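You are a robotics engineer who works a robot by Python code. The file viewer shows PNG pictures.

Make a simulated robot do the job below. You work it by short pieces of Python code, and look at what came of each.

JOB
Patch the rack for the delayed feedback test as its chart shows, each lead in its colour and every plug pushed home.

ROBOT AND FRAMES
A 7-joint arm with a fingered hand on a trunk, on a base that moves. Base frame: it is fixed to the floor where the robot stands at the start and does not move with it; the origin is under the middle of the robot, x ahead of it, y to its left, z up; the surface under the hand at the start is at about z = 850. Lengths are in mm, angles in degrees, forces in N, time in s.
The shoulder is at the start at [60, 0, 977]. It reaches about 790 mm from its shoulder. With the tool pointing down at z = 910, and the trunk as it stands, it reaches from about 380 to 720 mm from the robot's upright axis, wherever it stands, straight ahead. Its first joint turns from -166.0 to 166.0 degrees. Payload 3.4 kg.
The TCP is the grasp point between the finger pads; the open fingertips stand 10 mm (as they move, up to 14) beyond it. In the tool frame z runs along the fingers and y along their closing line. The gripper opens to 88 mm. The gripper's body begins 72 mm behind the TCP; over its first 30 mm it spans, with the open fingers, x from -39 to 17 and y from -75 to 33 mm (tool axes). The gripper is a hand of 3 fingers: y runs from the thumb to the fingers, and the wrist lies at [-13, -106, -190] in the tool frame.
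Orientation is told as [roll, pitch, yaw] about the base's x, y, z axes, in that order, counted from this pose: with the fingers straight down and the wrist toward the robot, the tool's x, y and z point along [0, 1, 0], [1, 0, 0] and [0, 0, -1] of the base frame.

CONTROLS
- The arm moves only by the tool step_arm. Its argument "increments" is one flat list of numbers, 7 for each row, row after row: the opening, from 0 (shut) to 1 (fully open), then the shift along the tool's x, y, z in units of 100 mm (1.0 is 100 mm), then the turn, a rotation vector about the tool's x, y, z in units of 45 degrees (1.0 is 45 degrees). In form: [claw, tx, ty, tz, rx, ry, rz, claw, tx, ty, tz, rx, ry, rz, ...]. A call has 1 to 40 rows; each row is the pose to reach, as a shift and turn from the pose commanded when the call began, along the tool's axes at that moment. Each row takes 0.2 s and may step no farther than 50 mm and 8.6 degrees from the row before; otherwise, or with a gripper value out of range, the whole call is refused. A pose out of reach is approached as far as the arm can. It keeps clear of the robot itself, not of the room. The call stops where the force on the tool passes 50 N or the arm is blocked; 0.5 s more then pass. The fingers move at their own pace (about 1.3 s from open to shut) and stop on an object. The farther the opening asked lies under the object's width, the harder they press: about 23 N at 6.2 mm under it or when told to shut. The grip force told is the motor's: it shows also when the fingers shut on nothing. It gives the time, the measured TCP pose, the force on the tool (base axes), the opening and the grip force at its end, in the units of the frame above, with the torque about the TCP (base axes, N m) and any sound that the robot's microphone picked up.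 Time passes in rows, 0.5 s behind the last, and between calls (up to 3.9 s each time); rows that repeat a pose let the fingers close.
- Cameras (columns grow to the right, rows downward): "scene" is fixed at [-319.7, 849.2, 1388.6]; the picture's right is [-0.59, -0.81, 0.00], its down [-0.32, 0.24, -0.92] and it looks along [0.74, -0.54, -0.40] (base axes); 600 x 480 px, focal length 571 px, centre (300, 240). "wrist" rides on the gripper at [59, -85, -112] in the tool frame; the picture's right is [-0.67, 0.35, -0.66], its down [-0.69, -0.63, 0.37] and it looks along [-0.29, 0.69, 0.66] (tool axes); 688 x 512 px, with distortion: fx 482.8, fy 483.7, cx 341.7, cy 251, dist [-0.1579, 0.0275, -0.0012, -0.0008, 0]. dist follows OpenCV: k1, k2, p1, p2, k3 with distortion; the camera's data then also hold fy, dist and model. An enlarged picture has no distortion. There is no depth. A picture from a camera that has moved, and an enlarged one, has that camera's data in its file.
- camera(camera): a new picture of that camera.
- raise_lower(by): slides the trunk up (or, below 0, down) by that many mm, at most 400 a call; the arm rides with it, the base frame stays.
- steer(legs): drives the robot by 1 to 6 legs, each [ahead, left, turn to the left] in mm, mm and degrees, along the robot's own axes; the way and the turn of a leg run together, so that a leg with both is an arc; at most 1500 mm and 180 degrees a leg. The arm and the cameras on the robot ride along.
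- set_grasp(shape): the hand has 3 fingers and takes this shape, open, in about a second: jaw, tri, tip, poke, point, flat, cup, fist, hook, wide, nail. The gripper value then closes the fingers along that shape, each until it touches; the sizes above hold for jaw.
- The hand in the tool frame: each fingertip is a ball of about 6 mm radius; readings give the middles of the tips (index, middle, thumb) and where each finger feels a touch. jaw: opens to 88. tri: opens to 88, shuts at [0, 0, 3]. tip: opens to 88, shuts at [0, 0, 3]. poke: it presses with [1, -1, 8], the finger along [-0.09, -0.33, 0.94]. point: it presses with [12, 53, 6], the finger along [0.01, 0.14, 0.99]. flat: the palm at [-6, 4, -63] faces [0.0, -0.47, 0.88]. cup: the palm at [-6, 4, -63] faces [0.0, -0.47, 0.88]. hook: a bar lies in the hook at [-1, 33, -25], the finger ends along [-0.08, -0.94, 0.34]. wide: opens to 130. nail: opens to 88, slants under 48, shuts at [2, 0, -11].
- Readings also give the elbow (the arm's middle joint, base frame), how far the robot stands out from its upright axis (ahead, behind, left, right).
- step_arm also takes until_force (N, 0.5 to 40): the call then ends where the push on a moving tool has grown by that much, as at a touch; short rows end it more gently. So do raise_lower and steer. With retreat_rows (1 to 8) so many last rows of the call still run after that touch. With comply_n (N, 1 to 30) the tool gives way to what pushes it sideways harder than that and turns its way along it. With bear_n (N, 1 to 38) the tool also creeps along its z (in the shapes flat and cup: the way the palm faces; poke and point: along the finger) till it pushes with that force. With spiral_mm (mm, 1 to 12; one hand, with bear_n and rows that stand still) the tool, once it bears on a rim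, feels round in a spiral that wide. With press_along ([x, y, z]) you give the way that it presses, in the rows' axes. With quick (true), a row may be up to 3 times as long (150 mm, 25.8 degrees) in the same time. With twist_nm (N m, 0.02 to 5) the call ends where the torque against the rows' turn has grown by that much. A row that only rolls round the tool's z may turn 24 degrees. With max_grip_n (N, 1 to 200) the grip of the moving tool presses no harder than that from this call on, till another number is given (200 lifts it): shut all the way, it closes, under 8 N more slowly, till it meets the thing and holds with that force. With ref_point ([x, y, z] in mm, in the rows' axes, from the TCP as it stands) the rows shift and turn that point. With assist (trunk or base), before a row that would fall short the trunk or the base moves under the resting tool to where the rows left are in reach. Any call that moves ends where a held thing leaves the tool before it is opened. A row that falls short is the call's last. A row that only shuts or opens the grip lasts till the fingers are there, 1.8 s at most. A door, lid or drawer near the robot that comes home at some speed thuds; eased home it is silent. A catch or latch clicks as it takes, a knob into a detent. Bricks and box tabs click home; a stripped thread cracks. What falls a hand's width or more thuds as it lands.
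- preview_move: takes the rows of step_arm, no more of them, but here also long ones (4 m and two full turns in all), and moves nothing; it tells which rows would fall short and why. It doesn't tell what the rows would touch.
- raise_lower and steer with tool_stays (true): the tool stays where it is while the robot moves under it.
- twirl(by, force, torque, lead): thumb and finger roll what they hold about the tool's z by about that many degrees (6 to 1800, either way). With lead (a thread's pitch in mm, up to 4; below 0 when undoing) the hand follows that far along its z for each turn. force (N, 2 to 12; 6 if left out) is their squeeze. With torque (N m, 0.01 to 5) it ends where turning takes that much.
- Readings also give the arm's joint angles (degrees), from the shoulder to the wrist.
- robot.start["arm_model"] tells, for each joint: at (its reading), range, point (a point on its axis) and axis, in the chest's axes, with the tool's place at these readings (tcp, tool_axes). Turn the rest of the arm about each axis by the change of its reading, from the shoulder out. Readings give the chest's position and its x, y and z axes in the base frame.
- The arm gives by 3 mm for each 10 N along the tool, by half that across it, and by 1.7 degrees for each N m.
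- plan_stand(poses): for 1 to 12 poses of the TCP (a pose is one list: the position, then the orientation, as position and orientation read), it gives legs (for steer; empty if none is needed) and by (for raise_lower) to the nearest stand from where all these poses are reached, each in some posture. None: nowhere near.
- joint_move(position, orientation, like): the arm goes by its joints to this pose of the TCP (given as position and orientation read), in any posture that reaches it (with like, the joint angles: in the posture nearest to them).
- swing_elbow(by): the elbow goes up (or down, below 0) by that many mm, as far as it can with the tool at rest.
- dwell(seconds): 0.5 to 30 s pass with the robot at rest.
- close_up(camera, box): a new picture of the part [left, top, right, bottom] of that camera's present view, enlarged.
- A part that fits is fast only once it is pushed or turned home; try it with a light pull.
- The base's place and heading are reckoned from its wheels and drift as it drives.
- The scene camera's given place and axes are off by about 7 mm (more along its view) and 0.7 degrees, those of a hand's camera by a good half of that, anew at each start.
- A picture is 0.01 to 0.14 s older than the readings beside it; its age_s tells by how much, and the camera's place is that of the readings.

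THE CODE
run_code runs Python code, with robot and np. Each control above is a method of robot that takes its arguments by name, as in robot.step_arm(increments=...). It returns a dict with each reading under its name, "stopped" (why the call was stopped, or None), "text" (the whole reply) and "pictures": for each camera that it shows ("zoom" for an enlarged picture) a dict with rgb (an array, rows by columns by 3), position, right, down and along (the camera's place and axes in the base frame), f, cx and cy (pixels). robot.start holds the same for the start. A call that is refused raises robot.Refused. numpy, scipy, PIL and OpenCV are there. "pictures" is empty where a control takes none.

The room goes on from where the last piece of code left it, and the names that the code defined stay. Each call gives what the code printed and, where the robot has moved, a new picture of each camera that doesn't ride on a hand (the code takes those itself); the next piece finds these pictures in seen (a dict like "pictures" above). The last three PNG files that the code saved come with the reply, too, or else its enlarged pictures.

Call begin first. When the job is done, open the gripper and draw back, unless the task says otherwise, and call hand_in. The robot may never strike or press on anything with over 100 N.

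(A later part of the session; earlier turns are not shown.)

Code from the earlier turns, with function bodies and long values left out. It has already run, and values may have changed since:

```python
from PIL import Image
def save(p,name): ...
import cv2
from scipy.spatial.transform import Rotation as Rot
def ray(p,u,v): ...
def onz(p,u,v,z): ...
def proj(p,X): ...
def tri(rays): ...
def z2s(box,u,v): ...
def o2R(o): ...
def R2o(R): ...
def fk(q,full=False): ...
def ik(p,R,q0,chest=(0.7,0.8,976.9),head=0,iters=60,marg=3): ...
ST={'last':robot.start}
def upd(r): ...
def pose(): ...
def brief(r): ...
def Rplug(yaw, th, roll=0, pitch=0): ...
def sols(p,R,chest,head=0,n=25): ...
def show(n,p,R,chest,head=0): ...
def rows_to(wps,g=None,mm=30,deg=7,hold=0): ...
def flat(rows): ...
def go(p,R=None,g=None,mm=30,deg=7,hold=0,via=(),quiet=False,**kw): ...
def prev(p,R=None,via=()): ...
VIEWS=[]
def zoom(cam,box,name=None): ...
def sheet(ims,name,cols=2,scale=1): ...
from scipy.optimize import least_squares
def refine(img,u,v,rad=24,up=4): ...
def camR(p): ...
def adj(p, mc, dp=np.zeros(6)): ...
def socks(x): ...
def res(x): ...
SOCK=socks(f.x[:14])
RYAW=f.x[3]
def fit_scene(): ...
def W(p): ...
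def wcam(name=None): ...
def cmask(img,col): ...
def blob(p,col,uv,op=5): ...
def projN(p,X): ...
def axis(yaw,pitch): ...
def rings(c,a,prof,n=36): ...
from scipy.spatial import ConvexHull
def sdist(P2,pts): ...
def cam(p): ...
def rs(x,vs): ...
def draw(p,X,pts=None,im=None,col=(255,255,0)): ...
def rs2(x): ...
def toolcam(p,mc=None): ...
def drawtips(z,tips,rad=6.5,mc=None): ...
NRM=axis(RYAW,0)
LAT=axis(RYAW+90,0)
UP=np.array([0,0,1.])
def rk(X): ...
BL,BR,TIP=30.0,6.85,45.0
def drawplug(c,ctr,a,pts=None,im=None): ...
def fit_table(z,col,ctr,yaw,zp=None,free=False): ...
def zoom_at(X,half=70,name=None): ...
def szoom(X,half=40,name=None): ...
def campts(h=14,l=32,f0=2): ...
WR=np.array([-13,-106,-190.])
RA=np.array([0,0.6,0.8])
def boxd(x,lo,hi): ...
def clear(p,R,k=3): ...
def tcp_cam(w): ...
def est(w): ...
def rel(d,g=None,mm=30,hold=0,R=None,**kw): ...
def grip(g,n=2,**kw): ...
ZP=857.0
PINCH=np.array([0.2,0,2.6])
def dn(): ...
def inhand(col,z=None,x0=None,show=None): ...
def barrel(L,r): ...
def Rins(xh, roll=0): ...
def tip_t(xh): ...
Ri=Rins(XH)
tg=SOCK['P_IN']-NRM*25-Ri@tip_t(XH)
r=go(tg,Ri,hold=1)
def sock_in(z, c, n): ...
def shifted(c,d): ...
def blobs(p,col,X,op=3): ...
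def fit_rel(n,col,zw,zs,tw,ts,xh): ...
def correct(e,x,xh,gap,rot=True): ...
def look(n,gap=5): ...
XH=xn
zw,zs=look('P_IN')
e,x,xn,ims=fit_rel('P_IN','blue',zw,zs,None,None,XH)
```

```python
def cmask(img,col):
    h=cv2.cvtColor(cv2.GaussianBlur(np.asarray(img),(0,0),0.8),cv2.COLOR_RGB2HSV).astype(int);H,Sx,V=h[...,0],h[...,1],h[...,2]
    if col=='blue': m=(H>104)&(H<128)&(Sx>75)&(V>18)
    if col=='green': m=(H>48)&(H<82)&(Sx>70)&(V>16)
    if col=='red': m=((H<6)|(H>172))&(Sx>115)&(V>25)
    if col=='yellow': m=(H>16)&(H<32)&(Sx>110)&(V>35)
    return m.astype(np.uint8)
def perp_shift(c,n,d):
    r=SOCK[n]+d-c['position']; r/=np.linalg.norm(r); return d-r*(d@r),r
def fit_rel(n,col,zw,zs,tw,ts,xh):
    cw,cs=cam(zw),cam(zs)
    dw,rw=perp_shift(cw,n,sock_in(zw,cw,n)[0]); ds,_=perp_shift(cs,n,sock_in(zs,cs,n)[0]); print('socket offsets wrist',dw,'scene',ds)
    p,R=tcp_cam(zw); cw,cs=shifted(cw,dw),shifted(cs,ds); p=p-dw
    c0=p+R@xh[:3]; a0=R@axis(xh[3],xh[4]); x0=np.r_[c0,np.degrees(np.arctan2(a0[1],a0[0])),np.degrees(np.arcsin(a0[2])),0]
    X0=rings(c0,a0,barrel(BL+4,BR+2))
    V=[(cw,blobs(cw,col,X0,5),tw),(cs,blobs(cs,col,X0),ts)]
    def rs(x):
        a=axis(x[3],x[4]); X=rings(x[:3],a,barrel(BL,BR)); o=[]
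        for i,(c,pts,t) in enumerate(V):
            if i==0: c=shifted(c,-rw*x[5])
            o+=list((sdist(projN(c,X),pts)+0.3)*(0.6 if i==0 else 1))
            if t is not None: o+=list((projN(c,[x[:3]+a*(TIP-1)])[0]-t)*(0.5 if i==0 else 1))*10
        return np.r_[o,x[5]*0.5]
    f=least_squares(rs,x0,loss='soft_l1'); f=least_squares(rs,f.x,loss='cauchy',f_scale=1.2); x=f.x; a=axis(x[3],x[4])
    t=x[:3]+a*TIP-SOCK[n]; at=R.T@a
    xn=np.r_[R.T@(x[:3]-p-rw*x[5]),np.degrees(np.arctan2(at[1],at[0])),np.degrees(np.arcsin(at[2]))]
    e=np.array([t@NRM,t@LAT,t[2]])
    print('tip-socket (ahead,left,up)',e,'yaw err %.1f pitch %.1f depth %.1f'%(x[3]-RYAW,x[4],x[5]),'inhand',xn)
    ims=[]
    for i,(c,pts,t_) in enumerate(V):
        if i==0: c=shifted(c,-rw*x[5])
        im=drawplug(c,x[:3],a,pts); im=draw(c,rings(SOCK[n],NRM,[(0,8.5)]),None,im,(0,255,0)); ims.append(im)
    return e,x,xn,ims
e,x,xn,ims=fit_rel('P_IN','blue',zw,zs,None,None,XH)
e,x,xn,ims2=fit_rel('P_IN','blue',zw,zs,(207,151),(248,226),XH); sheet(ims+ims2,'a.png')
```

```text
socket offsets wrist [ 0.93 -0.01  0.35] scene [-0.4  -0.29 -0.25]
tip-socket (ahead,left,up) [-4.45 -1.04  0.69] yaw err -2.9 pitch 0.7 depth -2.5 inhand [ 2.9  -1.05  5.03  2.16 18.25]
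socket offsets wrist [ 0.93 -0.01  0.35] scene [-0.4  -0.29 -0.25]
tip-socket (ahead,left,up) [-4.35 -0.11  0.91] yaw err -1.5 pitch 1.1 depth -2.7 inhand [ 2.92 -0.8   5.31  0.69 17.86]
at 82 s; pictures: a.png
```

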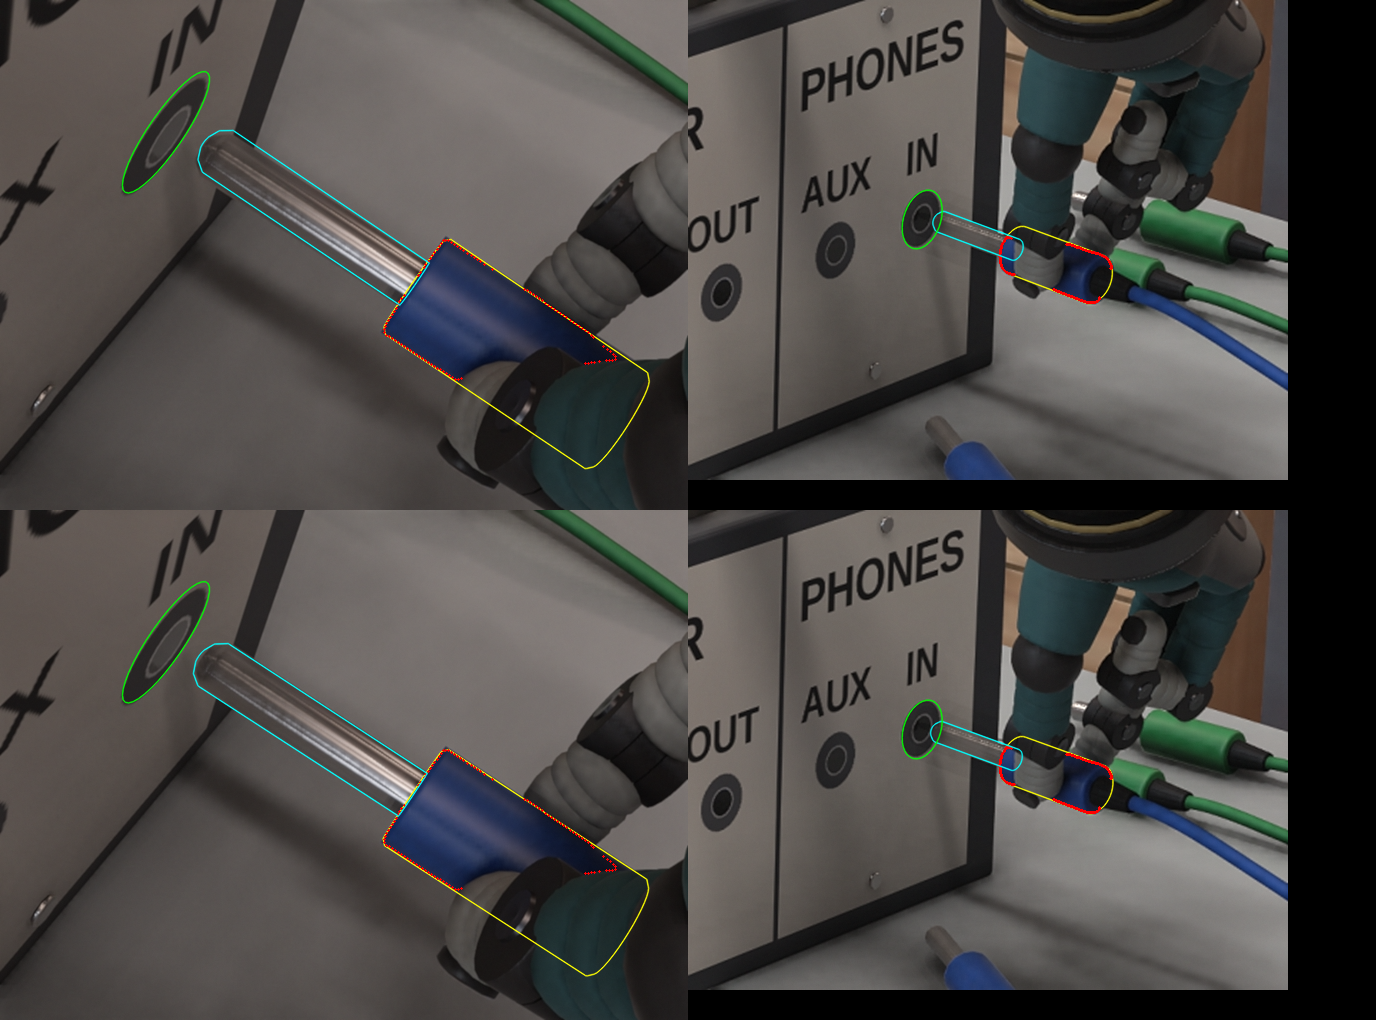

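```python
XH=xn
def push(d,F,mm=1.5,side=(0,0)):
    p0=pose()[0]
    r=rel(NRM*d+LAT*side[0]+UP*side[1],mm=mm,until_force=F,quiet=True)
    Fv=np.array(r['force']); dp=pose()[0]-p0
    print('moved',np.array([dp@NRM,dp@LAT,dp[2]]),'F(n,l,u)',np.array([Fv@NRM,Fv@LAT,Fv[2]]),'tcp rk',rk(pose()[0]),'grip',r['gripper_width'],r['finger_force'],r.get('sound'))
    return r
rel(-UP*0.5+LAT*0.2,quiet=True)
r=push(14,3); print(r['text'])
zw,zs=look('P_IN',0); sheet([zw['rgb'],zs['rgb']],'a.png')
```

```text
moved [13.77 -1.04  0.8 ] F(n,l,u) [0.41 0.05 0.  ] tcp rk [ -41.35 -405.58    3.42] grip 6.2 10.0 None
time: 85.2
position: [603.2, -48.1, 909.1]
orientation: [19.0, 0.1, -84.0]
force: [0.4, 0.1, 0.0]
torque: [-0.01, 0.0, -0.01]
gripper_width: 6.2
finger_force: 10.0
shape: tip
fingertips: [[1.8, 9.1, 4.8], [-7.9, -2.1, -48.9], [0.4, -12.1, 2.0]]
touch: [[0.7, 5.0, 3.7], -, [0.9, -7.8, 3.2]]
joint angles: [-20.9, 32.8, -20.6, 82.9, -33.0, 52.4, 112.9]
elbow: [220.5, 50.4, 1178.4]
joints allow a turn about the tool's z of: [60.0, -200.0]
trunk travel left (down, up): [-450.0, 140.0]
robot x, y, heading: [-0.1, -3.5, -0.0]
stands out: [624.0, 245.0, 250.0, 236.0]
chest position: [1.2, 0.6, 976.5]
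chest axes: [[1.0, 0.0, 0.0], [0.0, 1.0, -0.0007], [0.0, 0.0007, 1.0]]
at 85 s; pictures: scene, a.png
```

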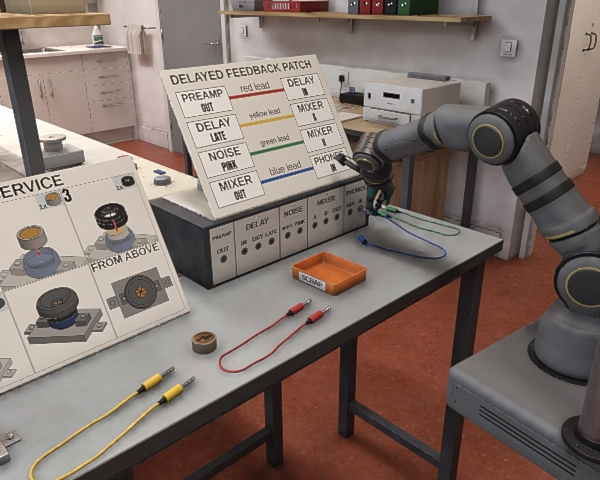

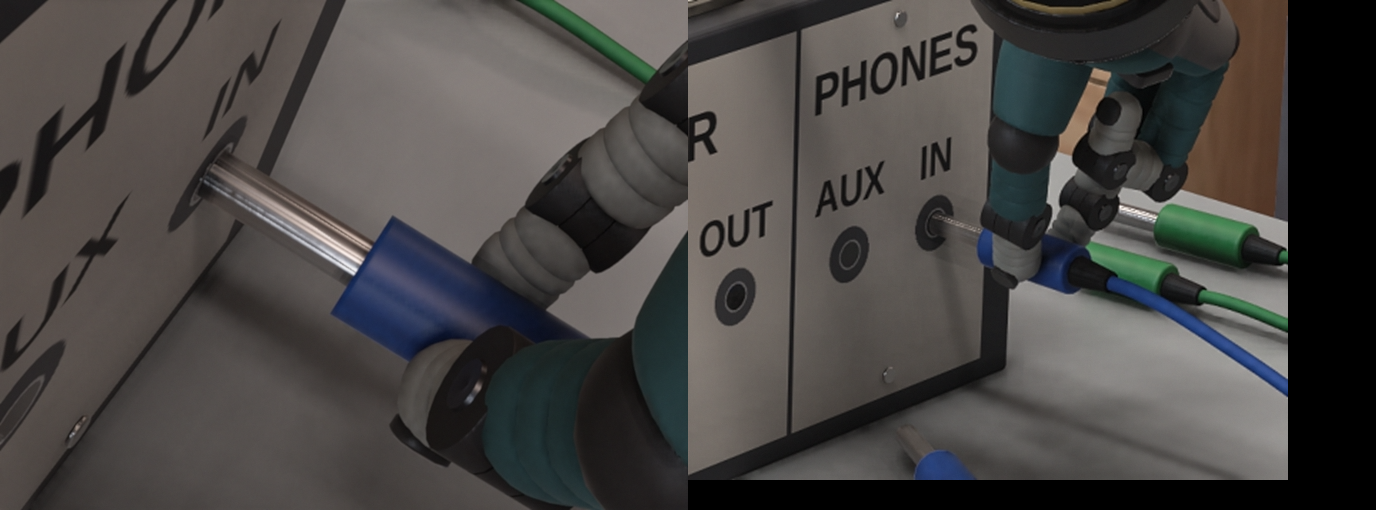

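```python
r=push(21,6,mm=1.2); print(r['text'])
zw,zs=look('P_IN',-10); sheet([zw['rgb'],zs['rgb']],'a.png')
```

```text
go: pos [614.3 -46.5 910.7] err [-9.75 -0.89  1.6 ] ori [19.0, 0.2, -84.0] F [-3.4, -0.4, -0.8] w 5.8 23.2 q [-20.  35. -20.  79. -32.  54. 112.] stopped in row 13: the force on the tool changed by as much as was asked; the commanded pose now lies on the row's line, as far along as the tool got
moved [11.21  0.27  1.6 ] F(n,l,u) [-3.42  0.01 -0.8 ] tcp rk [ -30.14 -405.31    5.02] grip 5.8 23.2 None
time: 88.3
position: [614.3, -46.5, 910.7]
orientation: [19.0, 0.2, -84.0]
force: [-3.4, -0.4, -0.8]
torque: [0.05, 0.02, 0.01]
gripper_width: 5.8
finger_force: 23.2
shape: tip
fingertips: [[1.1, 7.4, 3.4], [-7.9, -2.1, -48.9], [0.5, -10.2, 1.8]]
touch: [[1.6, 5.0, 4.0], -, [0.1, -8.4, 3.0]]
joint angles: [-19.9, 35.3, -20.1, 78.8, -31.9, 53.6, 111.6]
elbow: [228.1, 48.3, 1171.8]
joints allow a turn about the tool's z of: [50.0, -190.0]
trunk travel left (down, up): [-450.0, 140.0]
robot x, y, heading: [-0.1, -3.5, -0.0]
stands out: [635.0, 245.0, 250.0, 236.0]
chest position: [0.8, 0.5, 976.5]
chest axes: [[1.0, 0.0, 0.0005], [0.0, 1.0, -0.0006], [-0.0005, 0.0006, 1.0]]
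stopped in row 13: the force on the tool changed by as much as was asked; the commanded pose now lies on the row's line, as far along as the tool got
at 88 s; pictures: scene, a.png
```

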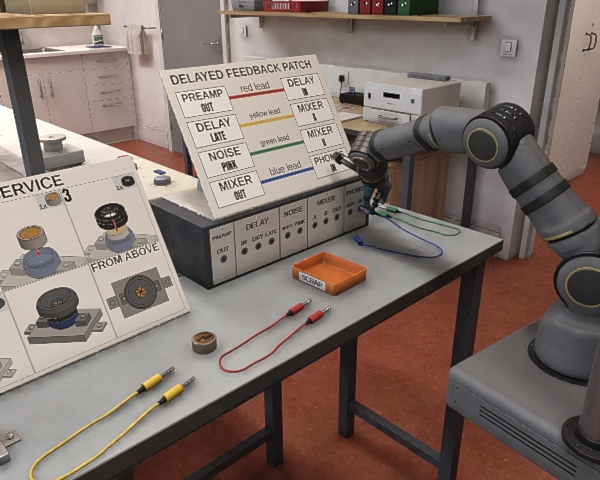

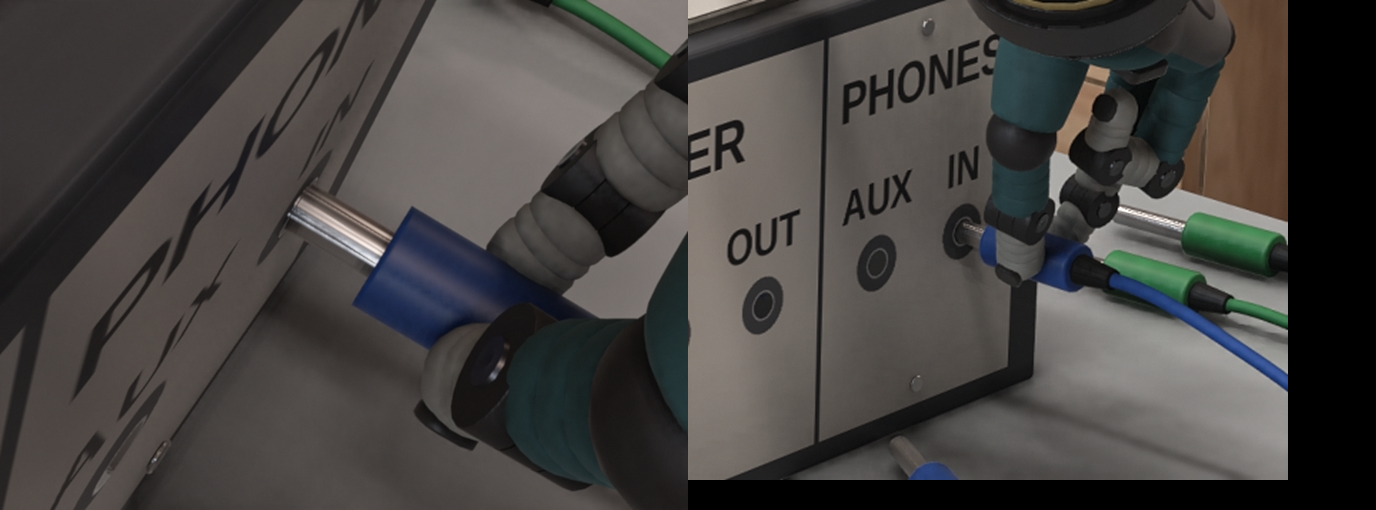

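```python
r=push(14,14,mm=1.0); print(r['text'])
zw,zs=look('P_IN',-15); sheet([zw['rgb'],zs['rgb']],'a.png')
```

```text
moved [11.4  -0.66 -0.7 ] F(n,l,u) [-11.13   1.23   1.9 ] tcp rk [ -18.74 -405.97    4.32] grip 5.8 23.0 None
time: 91.4
position: [625.7, -45.8, 910.0]
orientation: [18.8, 0.1, -84.3]
force: [-11.2, -0.1, 1.9]
torque: [-0.02, 0.04, -0.02]
gripper_width: 5.8
finger_force: 23.0
shape: tip
fingertips: [[1.1, 7.4, 3.4], [-7.9, -2.1, -48.9], [-0.6, -11.1, 2.0]]
touch: [[0.5, 4.7, 3.8], -, [-1.2, -8.4, 3.6]]
joint angles: [-18.8, 38.2, -19.5, 74.2, -30.7, 55.4, 110.3]
elbow: [238.0, 49.1, 1161.3]
joints allow a turn about the tool's z of: [40.0, -70.0]
trunk travel left (down, up): [-450.0, 140.0]
robot x, y, heading: [-0.1, -3.5, -0.0]
stands out: [647.0, 245.0, 250.0, 237.0]
chest position: [-1.0, 0.4, 975.9]
chest axes: [[1.0, 0.0, 0.0014], [0.0, 1.0, -0.0006], [-0.0014, 0.0006, 1.0]]
at 92 s; pictures: scene, a.png
```

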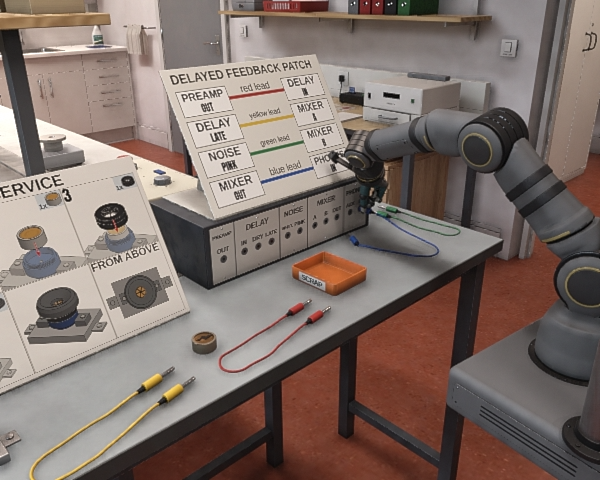

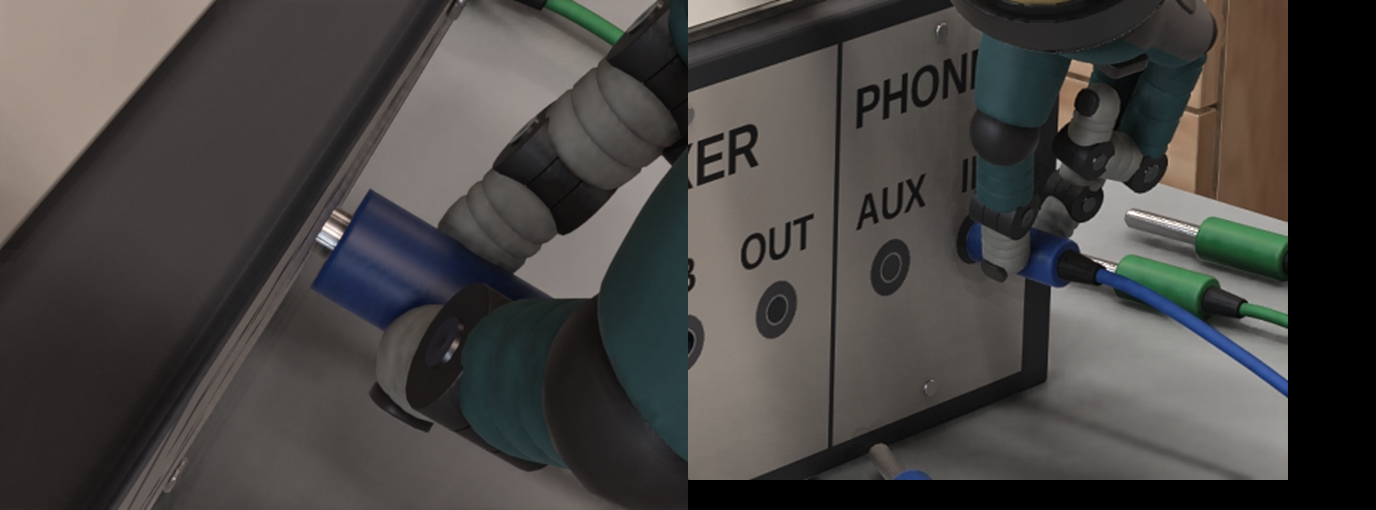

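```python
r=push(6,9,mm=0.6); print(r['text'])
zw,zs=look('P_IN',-15); sheet([zw['rgb'],zs['rgb']],'a.png')
```

```text
moved [ 2.69  0.59 -0.8 ] F(n,l,u) [-16.57   2.08   1.  ] tcp rk [ -16.05 -405.38    3.52] grip 5.2 22.8 None
time: 93.8
position: [628.3, -44.9, 909.2]
orientation: [18.6, 0.0, -84.3]
force: [-16.7, 0.1, 1.0]
torque: [0.01, 0.05, -0.01]
gripper_width: 5.2
finger_force: 22.8
shape: tip
fingertips: [[1.1, 8.3, 3.6], [-7.9, -2.1, -48.9], [-0.6, -11.1, 2.0]]
touch: [[0.5, 5.0, 3.6], -, [-1.5, -8.1, 2.6]]
joint angles: [-18.4, 39.3, -19.2, 72.3, -30.2, 56.2, 109.7]
elbow: [246.0, 46.3, 1155.5]
joints allow a turn about the tool's z of: [40.0, -70.0]
trunk travel left (down, up): [-450.0, 140.0]
robot x, y, heading: [-0.2, -3.5, -0.0]
stands out: [650.0, 245.0, 250.0, 237.0]
chest position: [-1.7, 0.4, 976.5]
chest axes: [[1.0, 0.0, 0.0022], [0.0, 1.0, -0.0007], [-0.0022, 0.0007, 1.0]]
heard: snap
at 94 s; pictures: scene, a.png
```

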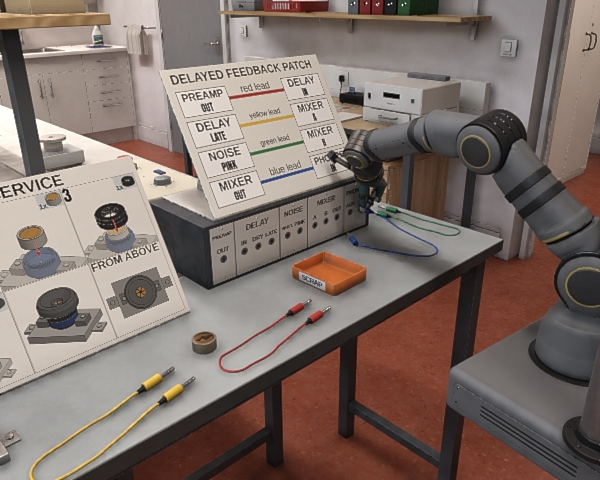

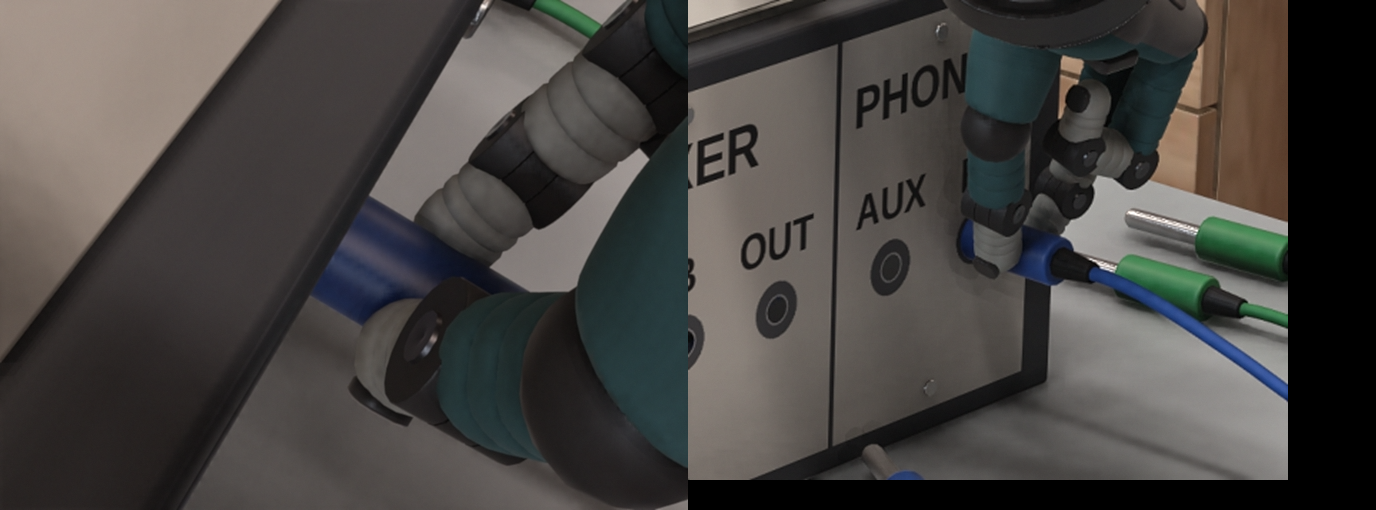

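```python
r=rel(-NRM*4.0,mm=2); print(r['force'])
r=grip(22/88,n=2)
rel(UP*22-NRM*4,mm=8,hold=1)
zw,zs=look('P_IN',-15)
rel(UP*40-NRM*40,mm=20,hold=1)
sheet([zw['rgb'],zs['rgb'],wcam()['rgb'],szoom(np.array([560,-60,870]),60)['rgb']],'a.png')
```

```text
go: pos [627.7 -45.8 909.5] err [ 3.37 -0.43  0.3 ] ori [18.9, 0.1, -84.2] F [-10.4, -0.1, 0.8] w 5.1 22.9 q [-19.  39. -19.  73. -30.  56. 110.] 
[-10.4, -0.1, 0.8]
grip w 24.8 f 0.1 tips [[-0.3, 16.9, 2.6], [-6.8, -2.6, -41.6], [0.4, -18.6, 1.9]] touch None F [-1.4, 0.35, -0.04] 
go: pos [626.1 -45.6 930.7] err [ 2.27  0.67 -0.6 ] ori [19.0, 0.1, -84.1] F [0.3, -0.6, 0.0] w 24.8 0.2 q [-18.  37. -19.  72. -30.  58. 108.] 
go: pos [587.6 -50.3 969.1] err [ 1.22  0.04 -1.6 ] ori [19.0, 0.1, -84.1] F [-0.4, 0.5, -0.8] w 24.8 0.0 q [-22.  26. -21.  82. -32.  59. 108.]
at 99 s; pictures: scene, a.png
```

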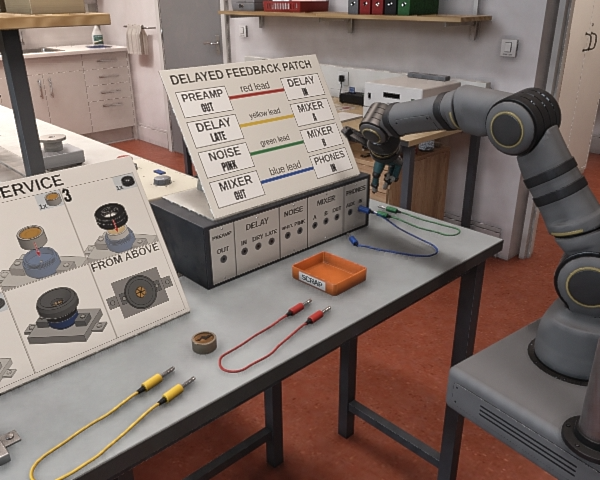

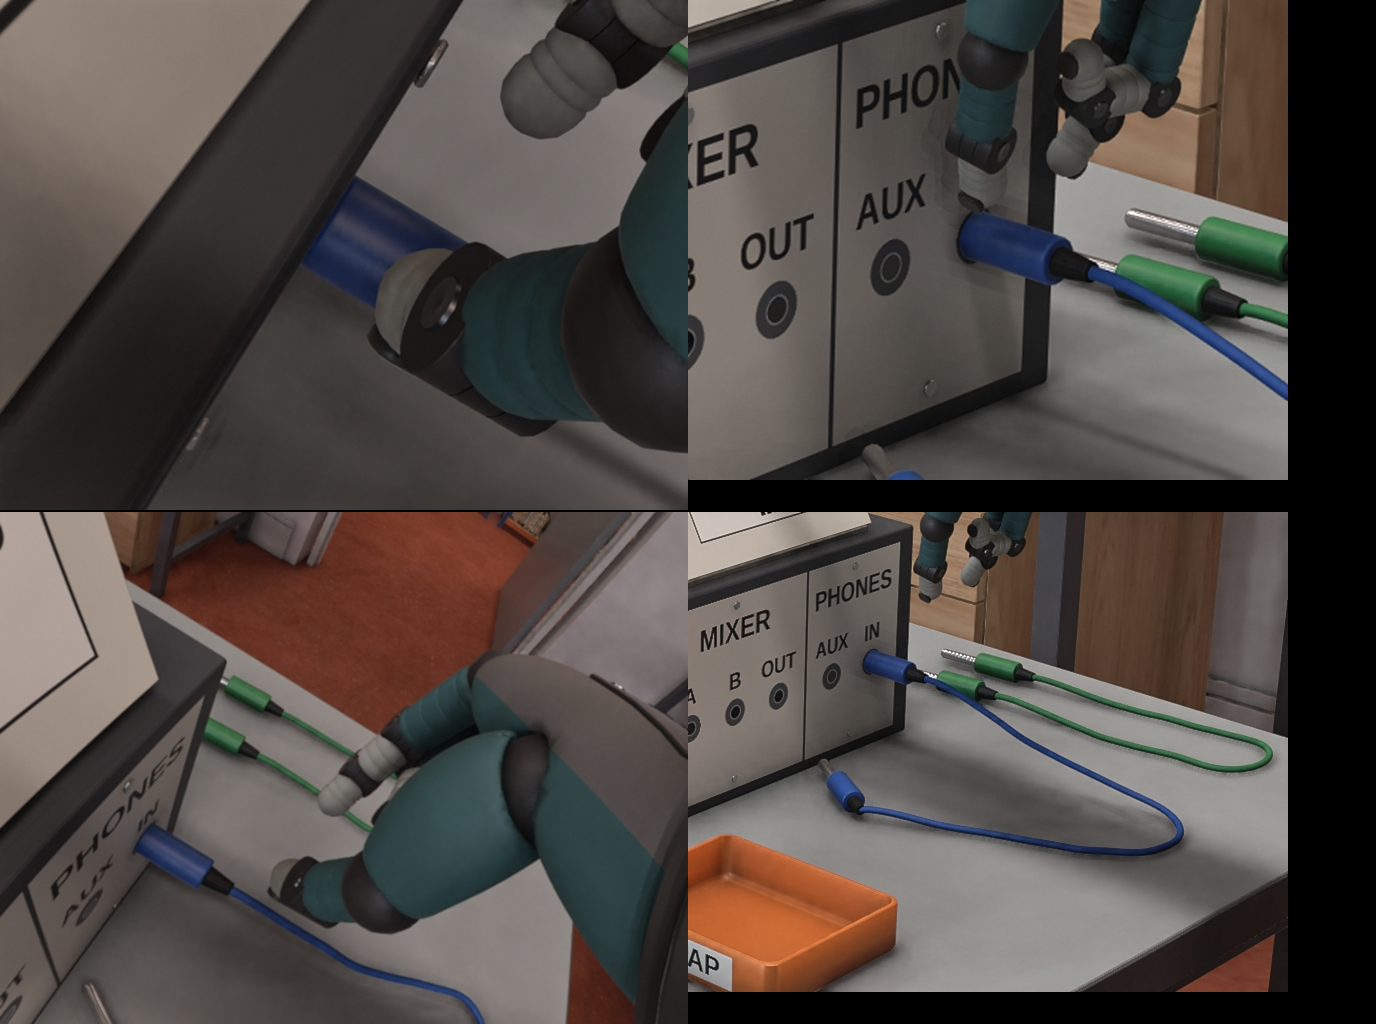

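```python
HS=[(c,0,'cam') for c in campts(11,28,1)]+[(WR,50,'wrist')]+[(WR+RA*d,39,'base') for d in (40,70,90)]+[(np.array([-10,y,-88.]),28,'palm') for y in (-45,-10,12)]+[(np.array([0.5,17,3.]),6.5,'idx'),(np.array([2,26,-8.]),9,'idx2'),(np.array([7,40,-35.]),10,'idx3'),(np.array([0,-18,2.]),8.5,'th1'),(np.array([0,-27,-12.]),10,'th2'),(np.array([0,-34,-55.]),14,'th3')]
def scene_plug(col,X,yaw,half=25):
    s=szoom(np.array(X,float),half); c,y,im=fit_table(s,col,np.array(X,float),yaw); return c,y,im
s=szoom(np.array([560,-60,870]),60); X=onz(cam(s),845-688,792-512,857); print(X)
c,yaw,im=scene_plug('blue',X,-22); Image.fromarray(im).save('a.png')
print(rk(c))
for th in (30,35,40,45):
    for dy in (0,10):
        R=Rplug(yaw+dy,th,0); p=c-axis(yaw,0)*6-R@PINCH+[0,0,2]
        print(th,dy,clear(p,R),ik(p,R,ST['last']['joint angles'])[0].round(0))
```

```text
[589.08  24.97 857.  ]
plug [589.79  24.18 857.  ] yaw -23.8 pitch 0.0 res 0.45
[ -46.1  -332.23  -48.68]
30 0 [(5.4, 'cam'), (32.9, 'th2'), (33.0, 'th1')] [-34.  47. -23.  74. -31.  71. 154.]
30 10 [(17.6, 'cam'), (35.9, 'th1'), (37.7, 'th2')] [-36.  41. -23.  84. -36.  61. 151.]
35 0 [(11.0, 'cam'), (33.0, 'th1'), (33.9, 'th2')] [-37.  46. -24.  78. -34.  68. 160.]
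35 10 [(28.3, 'cam'), (35.9, 'th1'), (38.7, 'th2')] [-39.  40. -25.  88. -40.  58. 158.]
40 0 [(18.7, 'cam'), (33.1, 'th1'), (34.7, 'th2')] [-40.  46. -26.  82. -38.  65. 167.]
40 10 [(35.9, 'th1'), (38.9, 'cam'), (39.7, 'th2')] [-41.  40. -27.  91. -45.  55. 166.]
45 0 [(27.8, 'cam'), (33.1, 'th1'), (35.5, 'th2')] [-50.  50. -39.  85. -32.  60. 169.]
45 10 [(35.9, 'th1'), (40.5, 'th2'), (49.3, 'cam')] [-53.  44. -41.  95. -39.  49. 169.]
at 99 s; pictures: a.png
```

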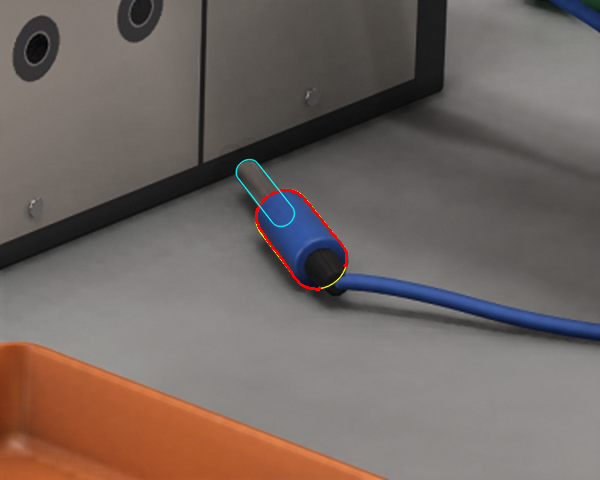

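```python
def path_clear(p,R,via=()):
    pp,RR=pose(); best=(999,'')
    for q,Rq in list(via)+[(p,R)]:
        rv=Rot.from_matrix(RR.T@Rq).as_rotvec()
        for t in np.linspace(0,1,12):
            best=min(best,clear(pp+(np.array(q)-pp)*t,RR@Rot.from_rotvec(rv*t).as_matrix(),1)[0])
        pp,RR=np.array(q,float),Rq
    return best
def sgo(p,R,lim=6,via=(),**kw):
    b=path_clear(p,R,via); assert b[0]>lim,b
    return go(p,R,via=via,**kw)
def hover(col,c,yaw,th,dy=0,back=16,up=28,via=(),g=23/88):
    a=axis(yaw,0); R=Rplug(yaw+dy,th,0)
    sgo(c-a*back+[0,0,up],R,via=via,g=g,hold=1)
    z=zoom_at(c+a*10,85); c,yaw,im=fit_table(z,col,c,yaw); PK.update(c=c,yaw=yaw,th=th,dy=dy,col=col,im=im,w=VIEWS[-1]); return im
PK={}
def lower(off=6,roll=0):
    c,yaw=PK['c'],PK['yaw']; a=axis(yaw,0); R=Rplug(yaw+PK['dy'],PK['th'],roll)
    p,_=tcp_cam(PK['w']); tgt=c-a*off-R@PINCH; assert clear(tgt,R)[0][0]>4,clear(tgt,R)
    d=tgt+[0,0,8]-p
    rel(d*[1,1,0],R=R,quiet=True); rel([0,0,d[2]],mm=10,quiet=True)
    r=rel([0,0,-11],mm=0.8,until_force=2.5,quiet=True); print('tips',r['fingertips'],'touch',r.get('touch'))
    w=wcam(); p,R=tcp_cam(w)
    print('tip heights',[float((p+R@np.array(t))[2].round(1)) for t in r['fingertips']], [float((p+R@np.array(t))[2].round(1)) for t in r.get('touch') or [] if t is not None])
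    return [zoom('wrist',[160,210,400,410])['rgb'],szoom(pose()[0],35)['rgb']]
im=hover('blue',c,yaw,35,8,via=[(np.array([540,10,960.]),Rplug(-10,35))])
ims=lower(); sheet([im]+ims,'a.png')
```

```text
go: pos [573.8  31.1 886.1] err [-1.35  0.46  1.1 ] ori [34.6, -0.3, -105.9] F [0.9, 0.4, 0.0] w 24.8 0.0 q [-38.  37. -23.  86. -40.  64. 157.] 
plug [596.2   21.89 856.69] yaw -24.3 pitch -0.0 res 7.66
go: pos [588.3  23.4 859.3] err [ 0.4 -1.1  3. ] ori [35.4, 0.0, -106.3] F [0.9, 0.5, 0.0] w 21.4 7.6 q [-36.  42. -23.  84. -40.  61. 159.] stopped in row 12: the force on the tool changed by as much as was asked; the commanded pose now lies on the row's line, as far along as the tool got
tips [[0.7, 12.5, 2.0], [-7.7, -3.1, -42.9], [0.4, -12.2, 0.9]] touch [[0.7, 7.5, 1.9], None, [0.1, -6.2, 2.4]]
tip heights [858.0, 889.7, 858.7] [858.1, 857.3]
at 105 s; pictures: scene, a.png
```

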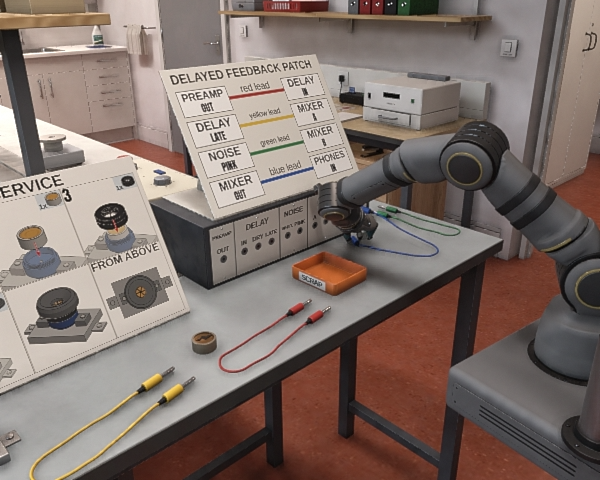

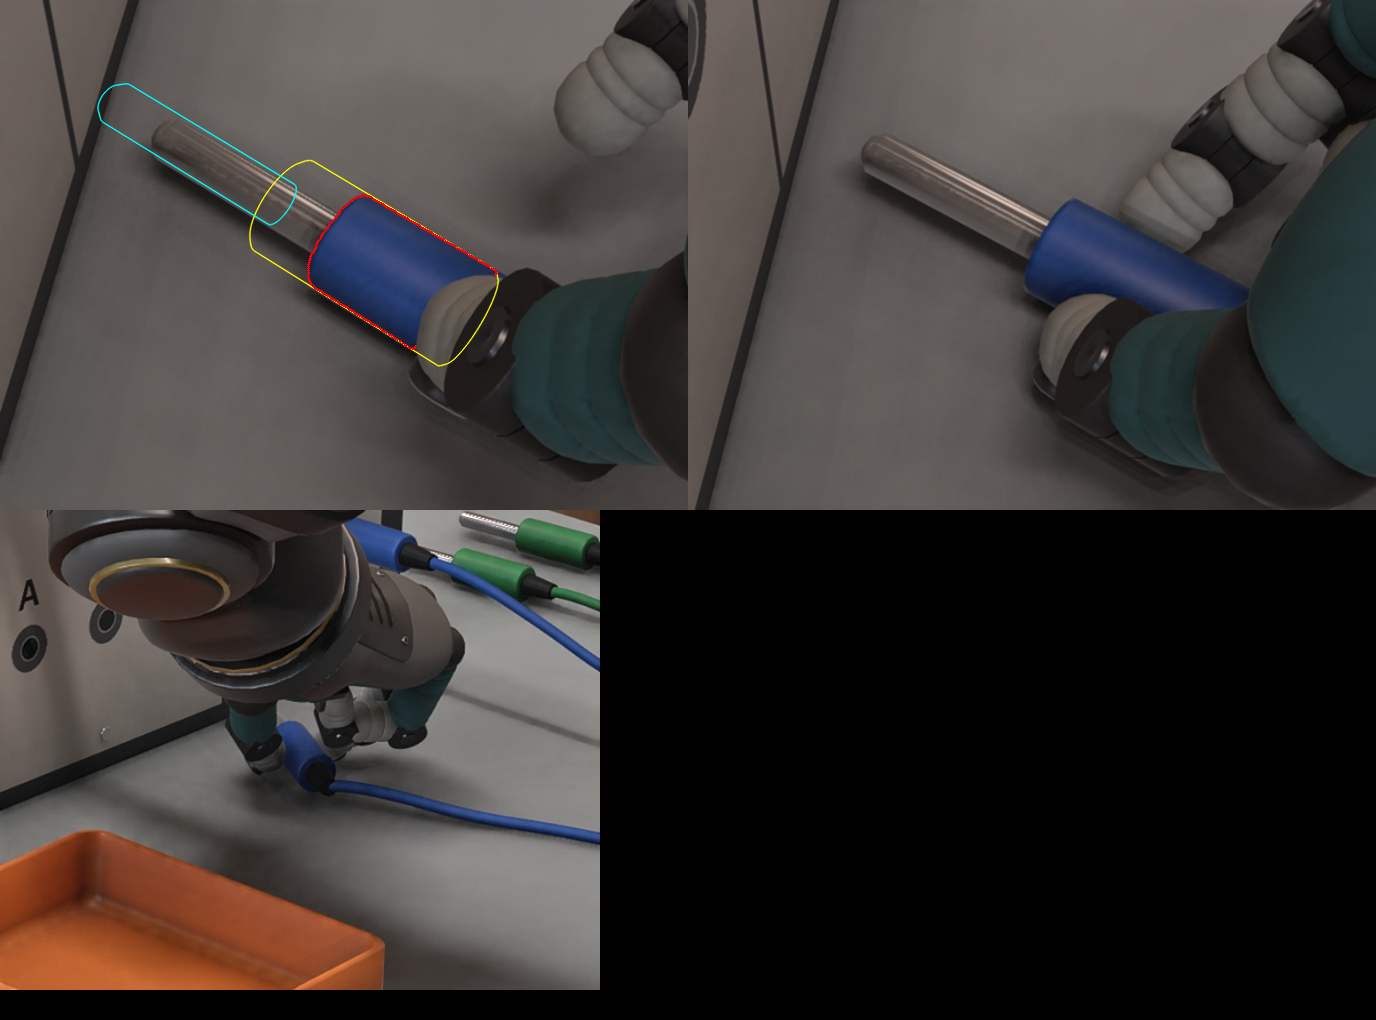

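```python
def fit_table(z,col,ctr,yaw,zp=None,free=False,op=5):
    c=cam(z); zp=ZP if zp is None else zp
    pts=blob(z,col,proj(c,ctr),op)
    ctr=onz(c,*pts.mean(0),zp)
    def rs(x):
        X=rings(np.r_[x[:2],x[3]],axis(x[2],x[4]),barrel(BL,BR))
        return np.r_[sdist(projN(c,X),pts)+0.3,np.full(10,(x[3]-zp)*(0.03 if free else 3)),np.full(10,x[4]*(0.03 if free else 3))]
    best=None
    for s in (0,-5,-10,5):
        c0=ctr+axis(yaw,0)*s
        f=least_squares(rs,[c0[0],c0[1],yaw,zp,0],loss='cauchy',f_scale=5); f=least_squares(rs,f.x,loss='cauchy',f_scale=1.5)
        if best is None or f.cost<best.cost: best=f
    x=best.x; ctr=np.r_[x[:2],x[3]]; PK['res']=np.percentile(np.abs(best.fun[:-20]),75)
    print('plug',ctr,'yaw %.1f pitch %.1f res75 %.2f'%(x[2],x[4],PK['res']))
    return ctr,x[2],drawplug(c,ctr,axis(x[2],x[4]),pts)
grip(28/88)
rel([0,0,6],quiet=True); r=grip(23/88)
z=zoom_at(PK['c'],85); c,yaw,im=fit_table(z,'blue',PK['c'],PK['yaw']); PK.update(c=c,yaw=yaw,w=VIEWS[-1])
ims=lower(); sheet([im]+ims,'a.png')
```

```text
grip w 23.6 f 0.1 tips [[0.2, 13.4, 2.3], [-6.2, -2.7, -43.2], [1.2, -14.6, 2.2]] touch None F [0.01, -0.04, 0.28] 
grip w 21.3 f 0.0 tips [[-0.2, 16.9, 3.3], [-7.0, -3.2, -38.8], [0.4, -18.3, 3.2]] touch None F [0.13, 0.15, 0.1] 
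plug [585.76  22.33 856.83] yaw -23.9 pitch -0.0 res75 2.08
go: pos [578.8  26.1 860.2] err [1.4 0.7 4.1] ori [35.0, 0.2, -105.8] F [0.0, -0.4, 1.5] w 22.9 0.0 q [-37.  40. -23.  87. -40.  60. 159.] stopped in row 14: the force on the tool changed by as much as was asked; the commanded pose now lies on the row's line, as far along as the tool got
tips [[-0.2, 16.9, 3.3], [-7.0, -3.2, -38.8], [-0.5, -18.5, 2.2]] touch [None, None, [-5.1, -19.1, 10.2]]
tip heights [856.7, 887.4, 857.5] [848.3]
at 117 s; pictures: scene, a.png
```

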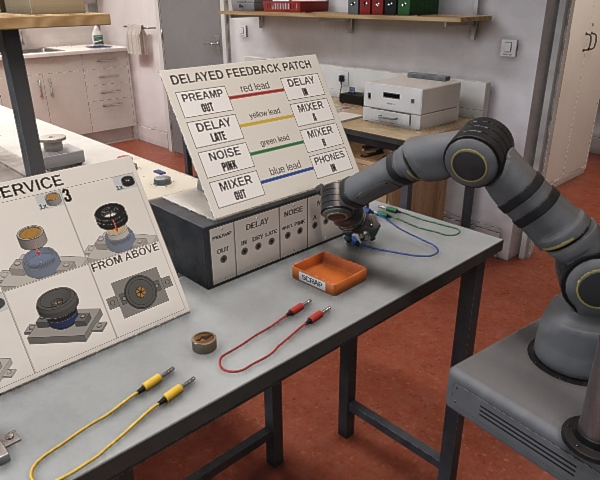

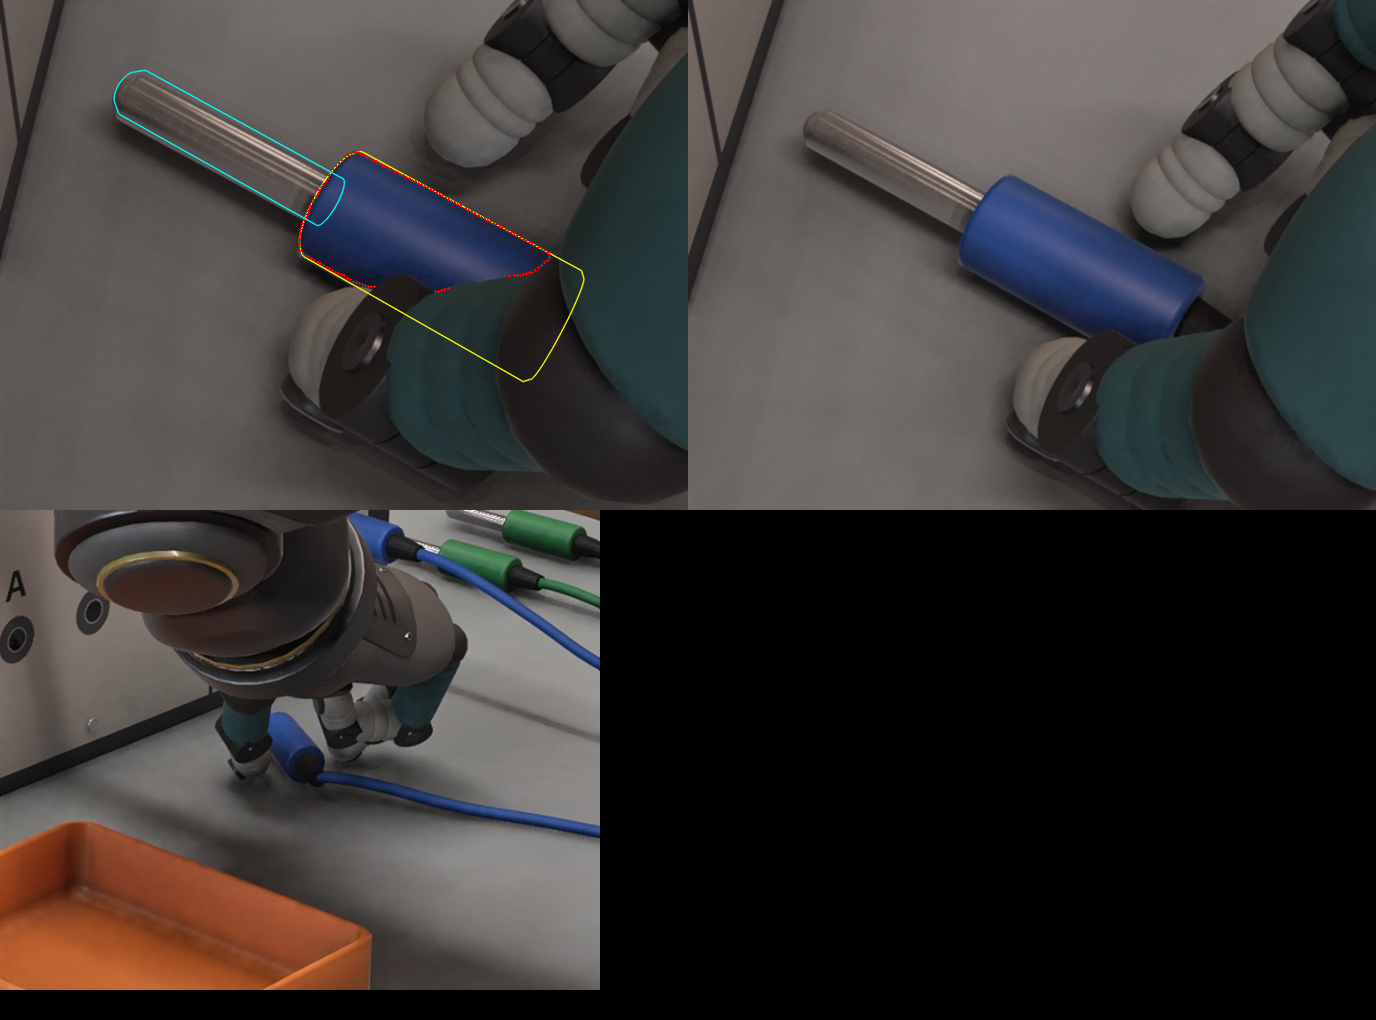

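```python
def inhand(col,th,z=None):
    z=zoom('wrist',[140,200,400,410]) if z is None else z
    c=toolcam(z); x0=np.r_[np.array([0.5,-1.2,3.5])+axis(0,th)*6,0,th]
    pts=blobs(dict(c),col,rings(x0[:3],axis(0,th),barrel(BL+8,BR+4)),5)
    def rs(x):
        return np.r_[sdist(projN(c,rings(x[:3],axis(x[3],x[4]),barrel(BL,BR))),pts)+0.3,(x[1]-x0[1])*0.5,(x[4]-x0[4])*0.15,x[3]*0.15]
    best=None
    for s in (0,-5,5):
        x1=x0.copy(); x1[:3]+=axis(0,th)*s
        f=least_squares(rs,x1,loss='cauchy',f_scale=5); f=least_squares(rs,f.x,loss='cauchy',f_scale=1.5)
        if best is None or f.cost<best.cost: best=f
    x=best.x; print('inhand',x)
    return x,drawplug(c,x[:3],axis(x[3],x[4]),pts)
def close_lift(up=20):
    r=grip(0,n=3,max_grip_n=8,bear_n=3,press_along=dn())
    r=rel([0,0,up],mm=5,hold=1); print(r['fingertips'],r.get('touch'))
    if r['stopped']: return None,None
    r=grip(0,n=4,max_grip_n=200)
    return inhand(PK['col'],PK['th'])
XH,im=close_lift()
sheet([im,szoom(pose()[0],35)['rgb']],'a.png')
```

```text
grip w 10.1 f 7.8 tips [[-0.2, 10.5, 3.0], [-6.8, -3.1, -46.5], [0.6, -11.7, 2.5]] touch [[-0.4, 6.5, 5.7], None, [-0.2, -8.8, 2.9]] F [-0.17, 0.25, 2.27] 
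go: pos [580.5  25.6 877.1] err [ 2.1 -0.6 -2.8] ori [34.8, 0.1, -105.9] F [0.0, -0.3, -0.9] w 9.5 3.4 q [-37.  39. -23.  86. -40.  62. 158.] 
[[1.8, 9.9, 4.3], [-6.8, -3.1, -46.5], [0.6, -11.7, 2.5]] [[0.6, 6.4, 3.8], None, [-0.1, -6.3, 3.3]]
grip w 8.1 f 11.2 tips [[-0.1, 9.9, 3.5], [-7.0, -1.5, -49.4], [0.3, -11.2, 1.8]] touch [[0.1, 6.9, 4.1], None, [1.1, -7.4, 2.8]] F [-0.01, 0.17, -0.1] 
inhand [ 4.32  3.02 10.23  1.71 33.6 ]
at 121 s; pictures: scene, a.png
```

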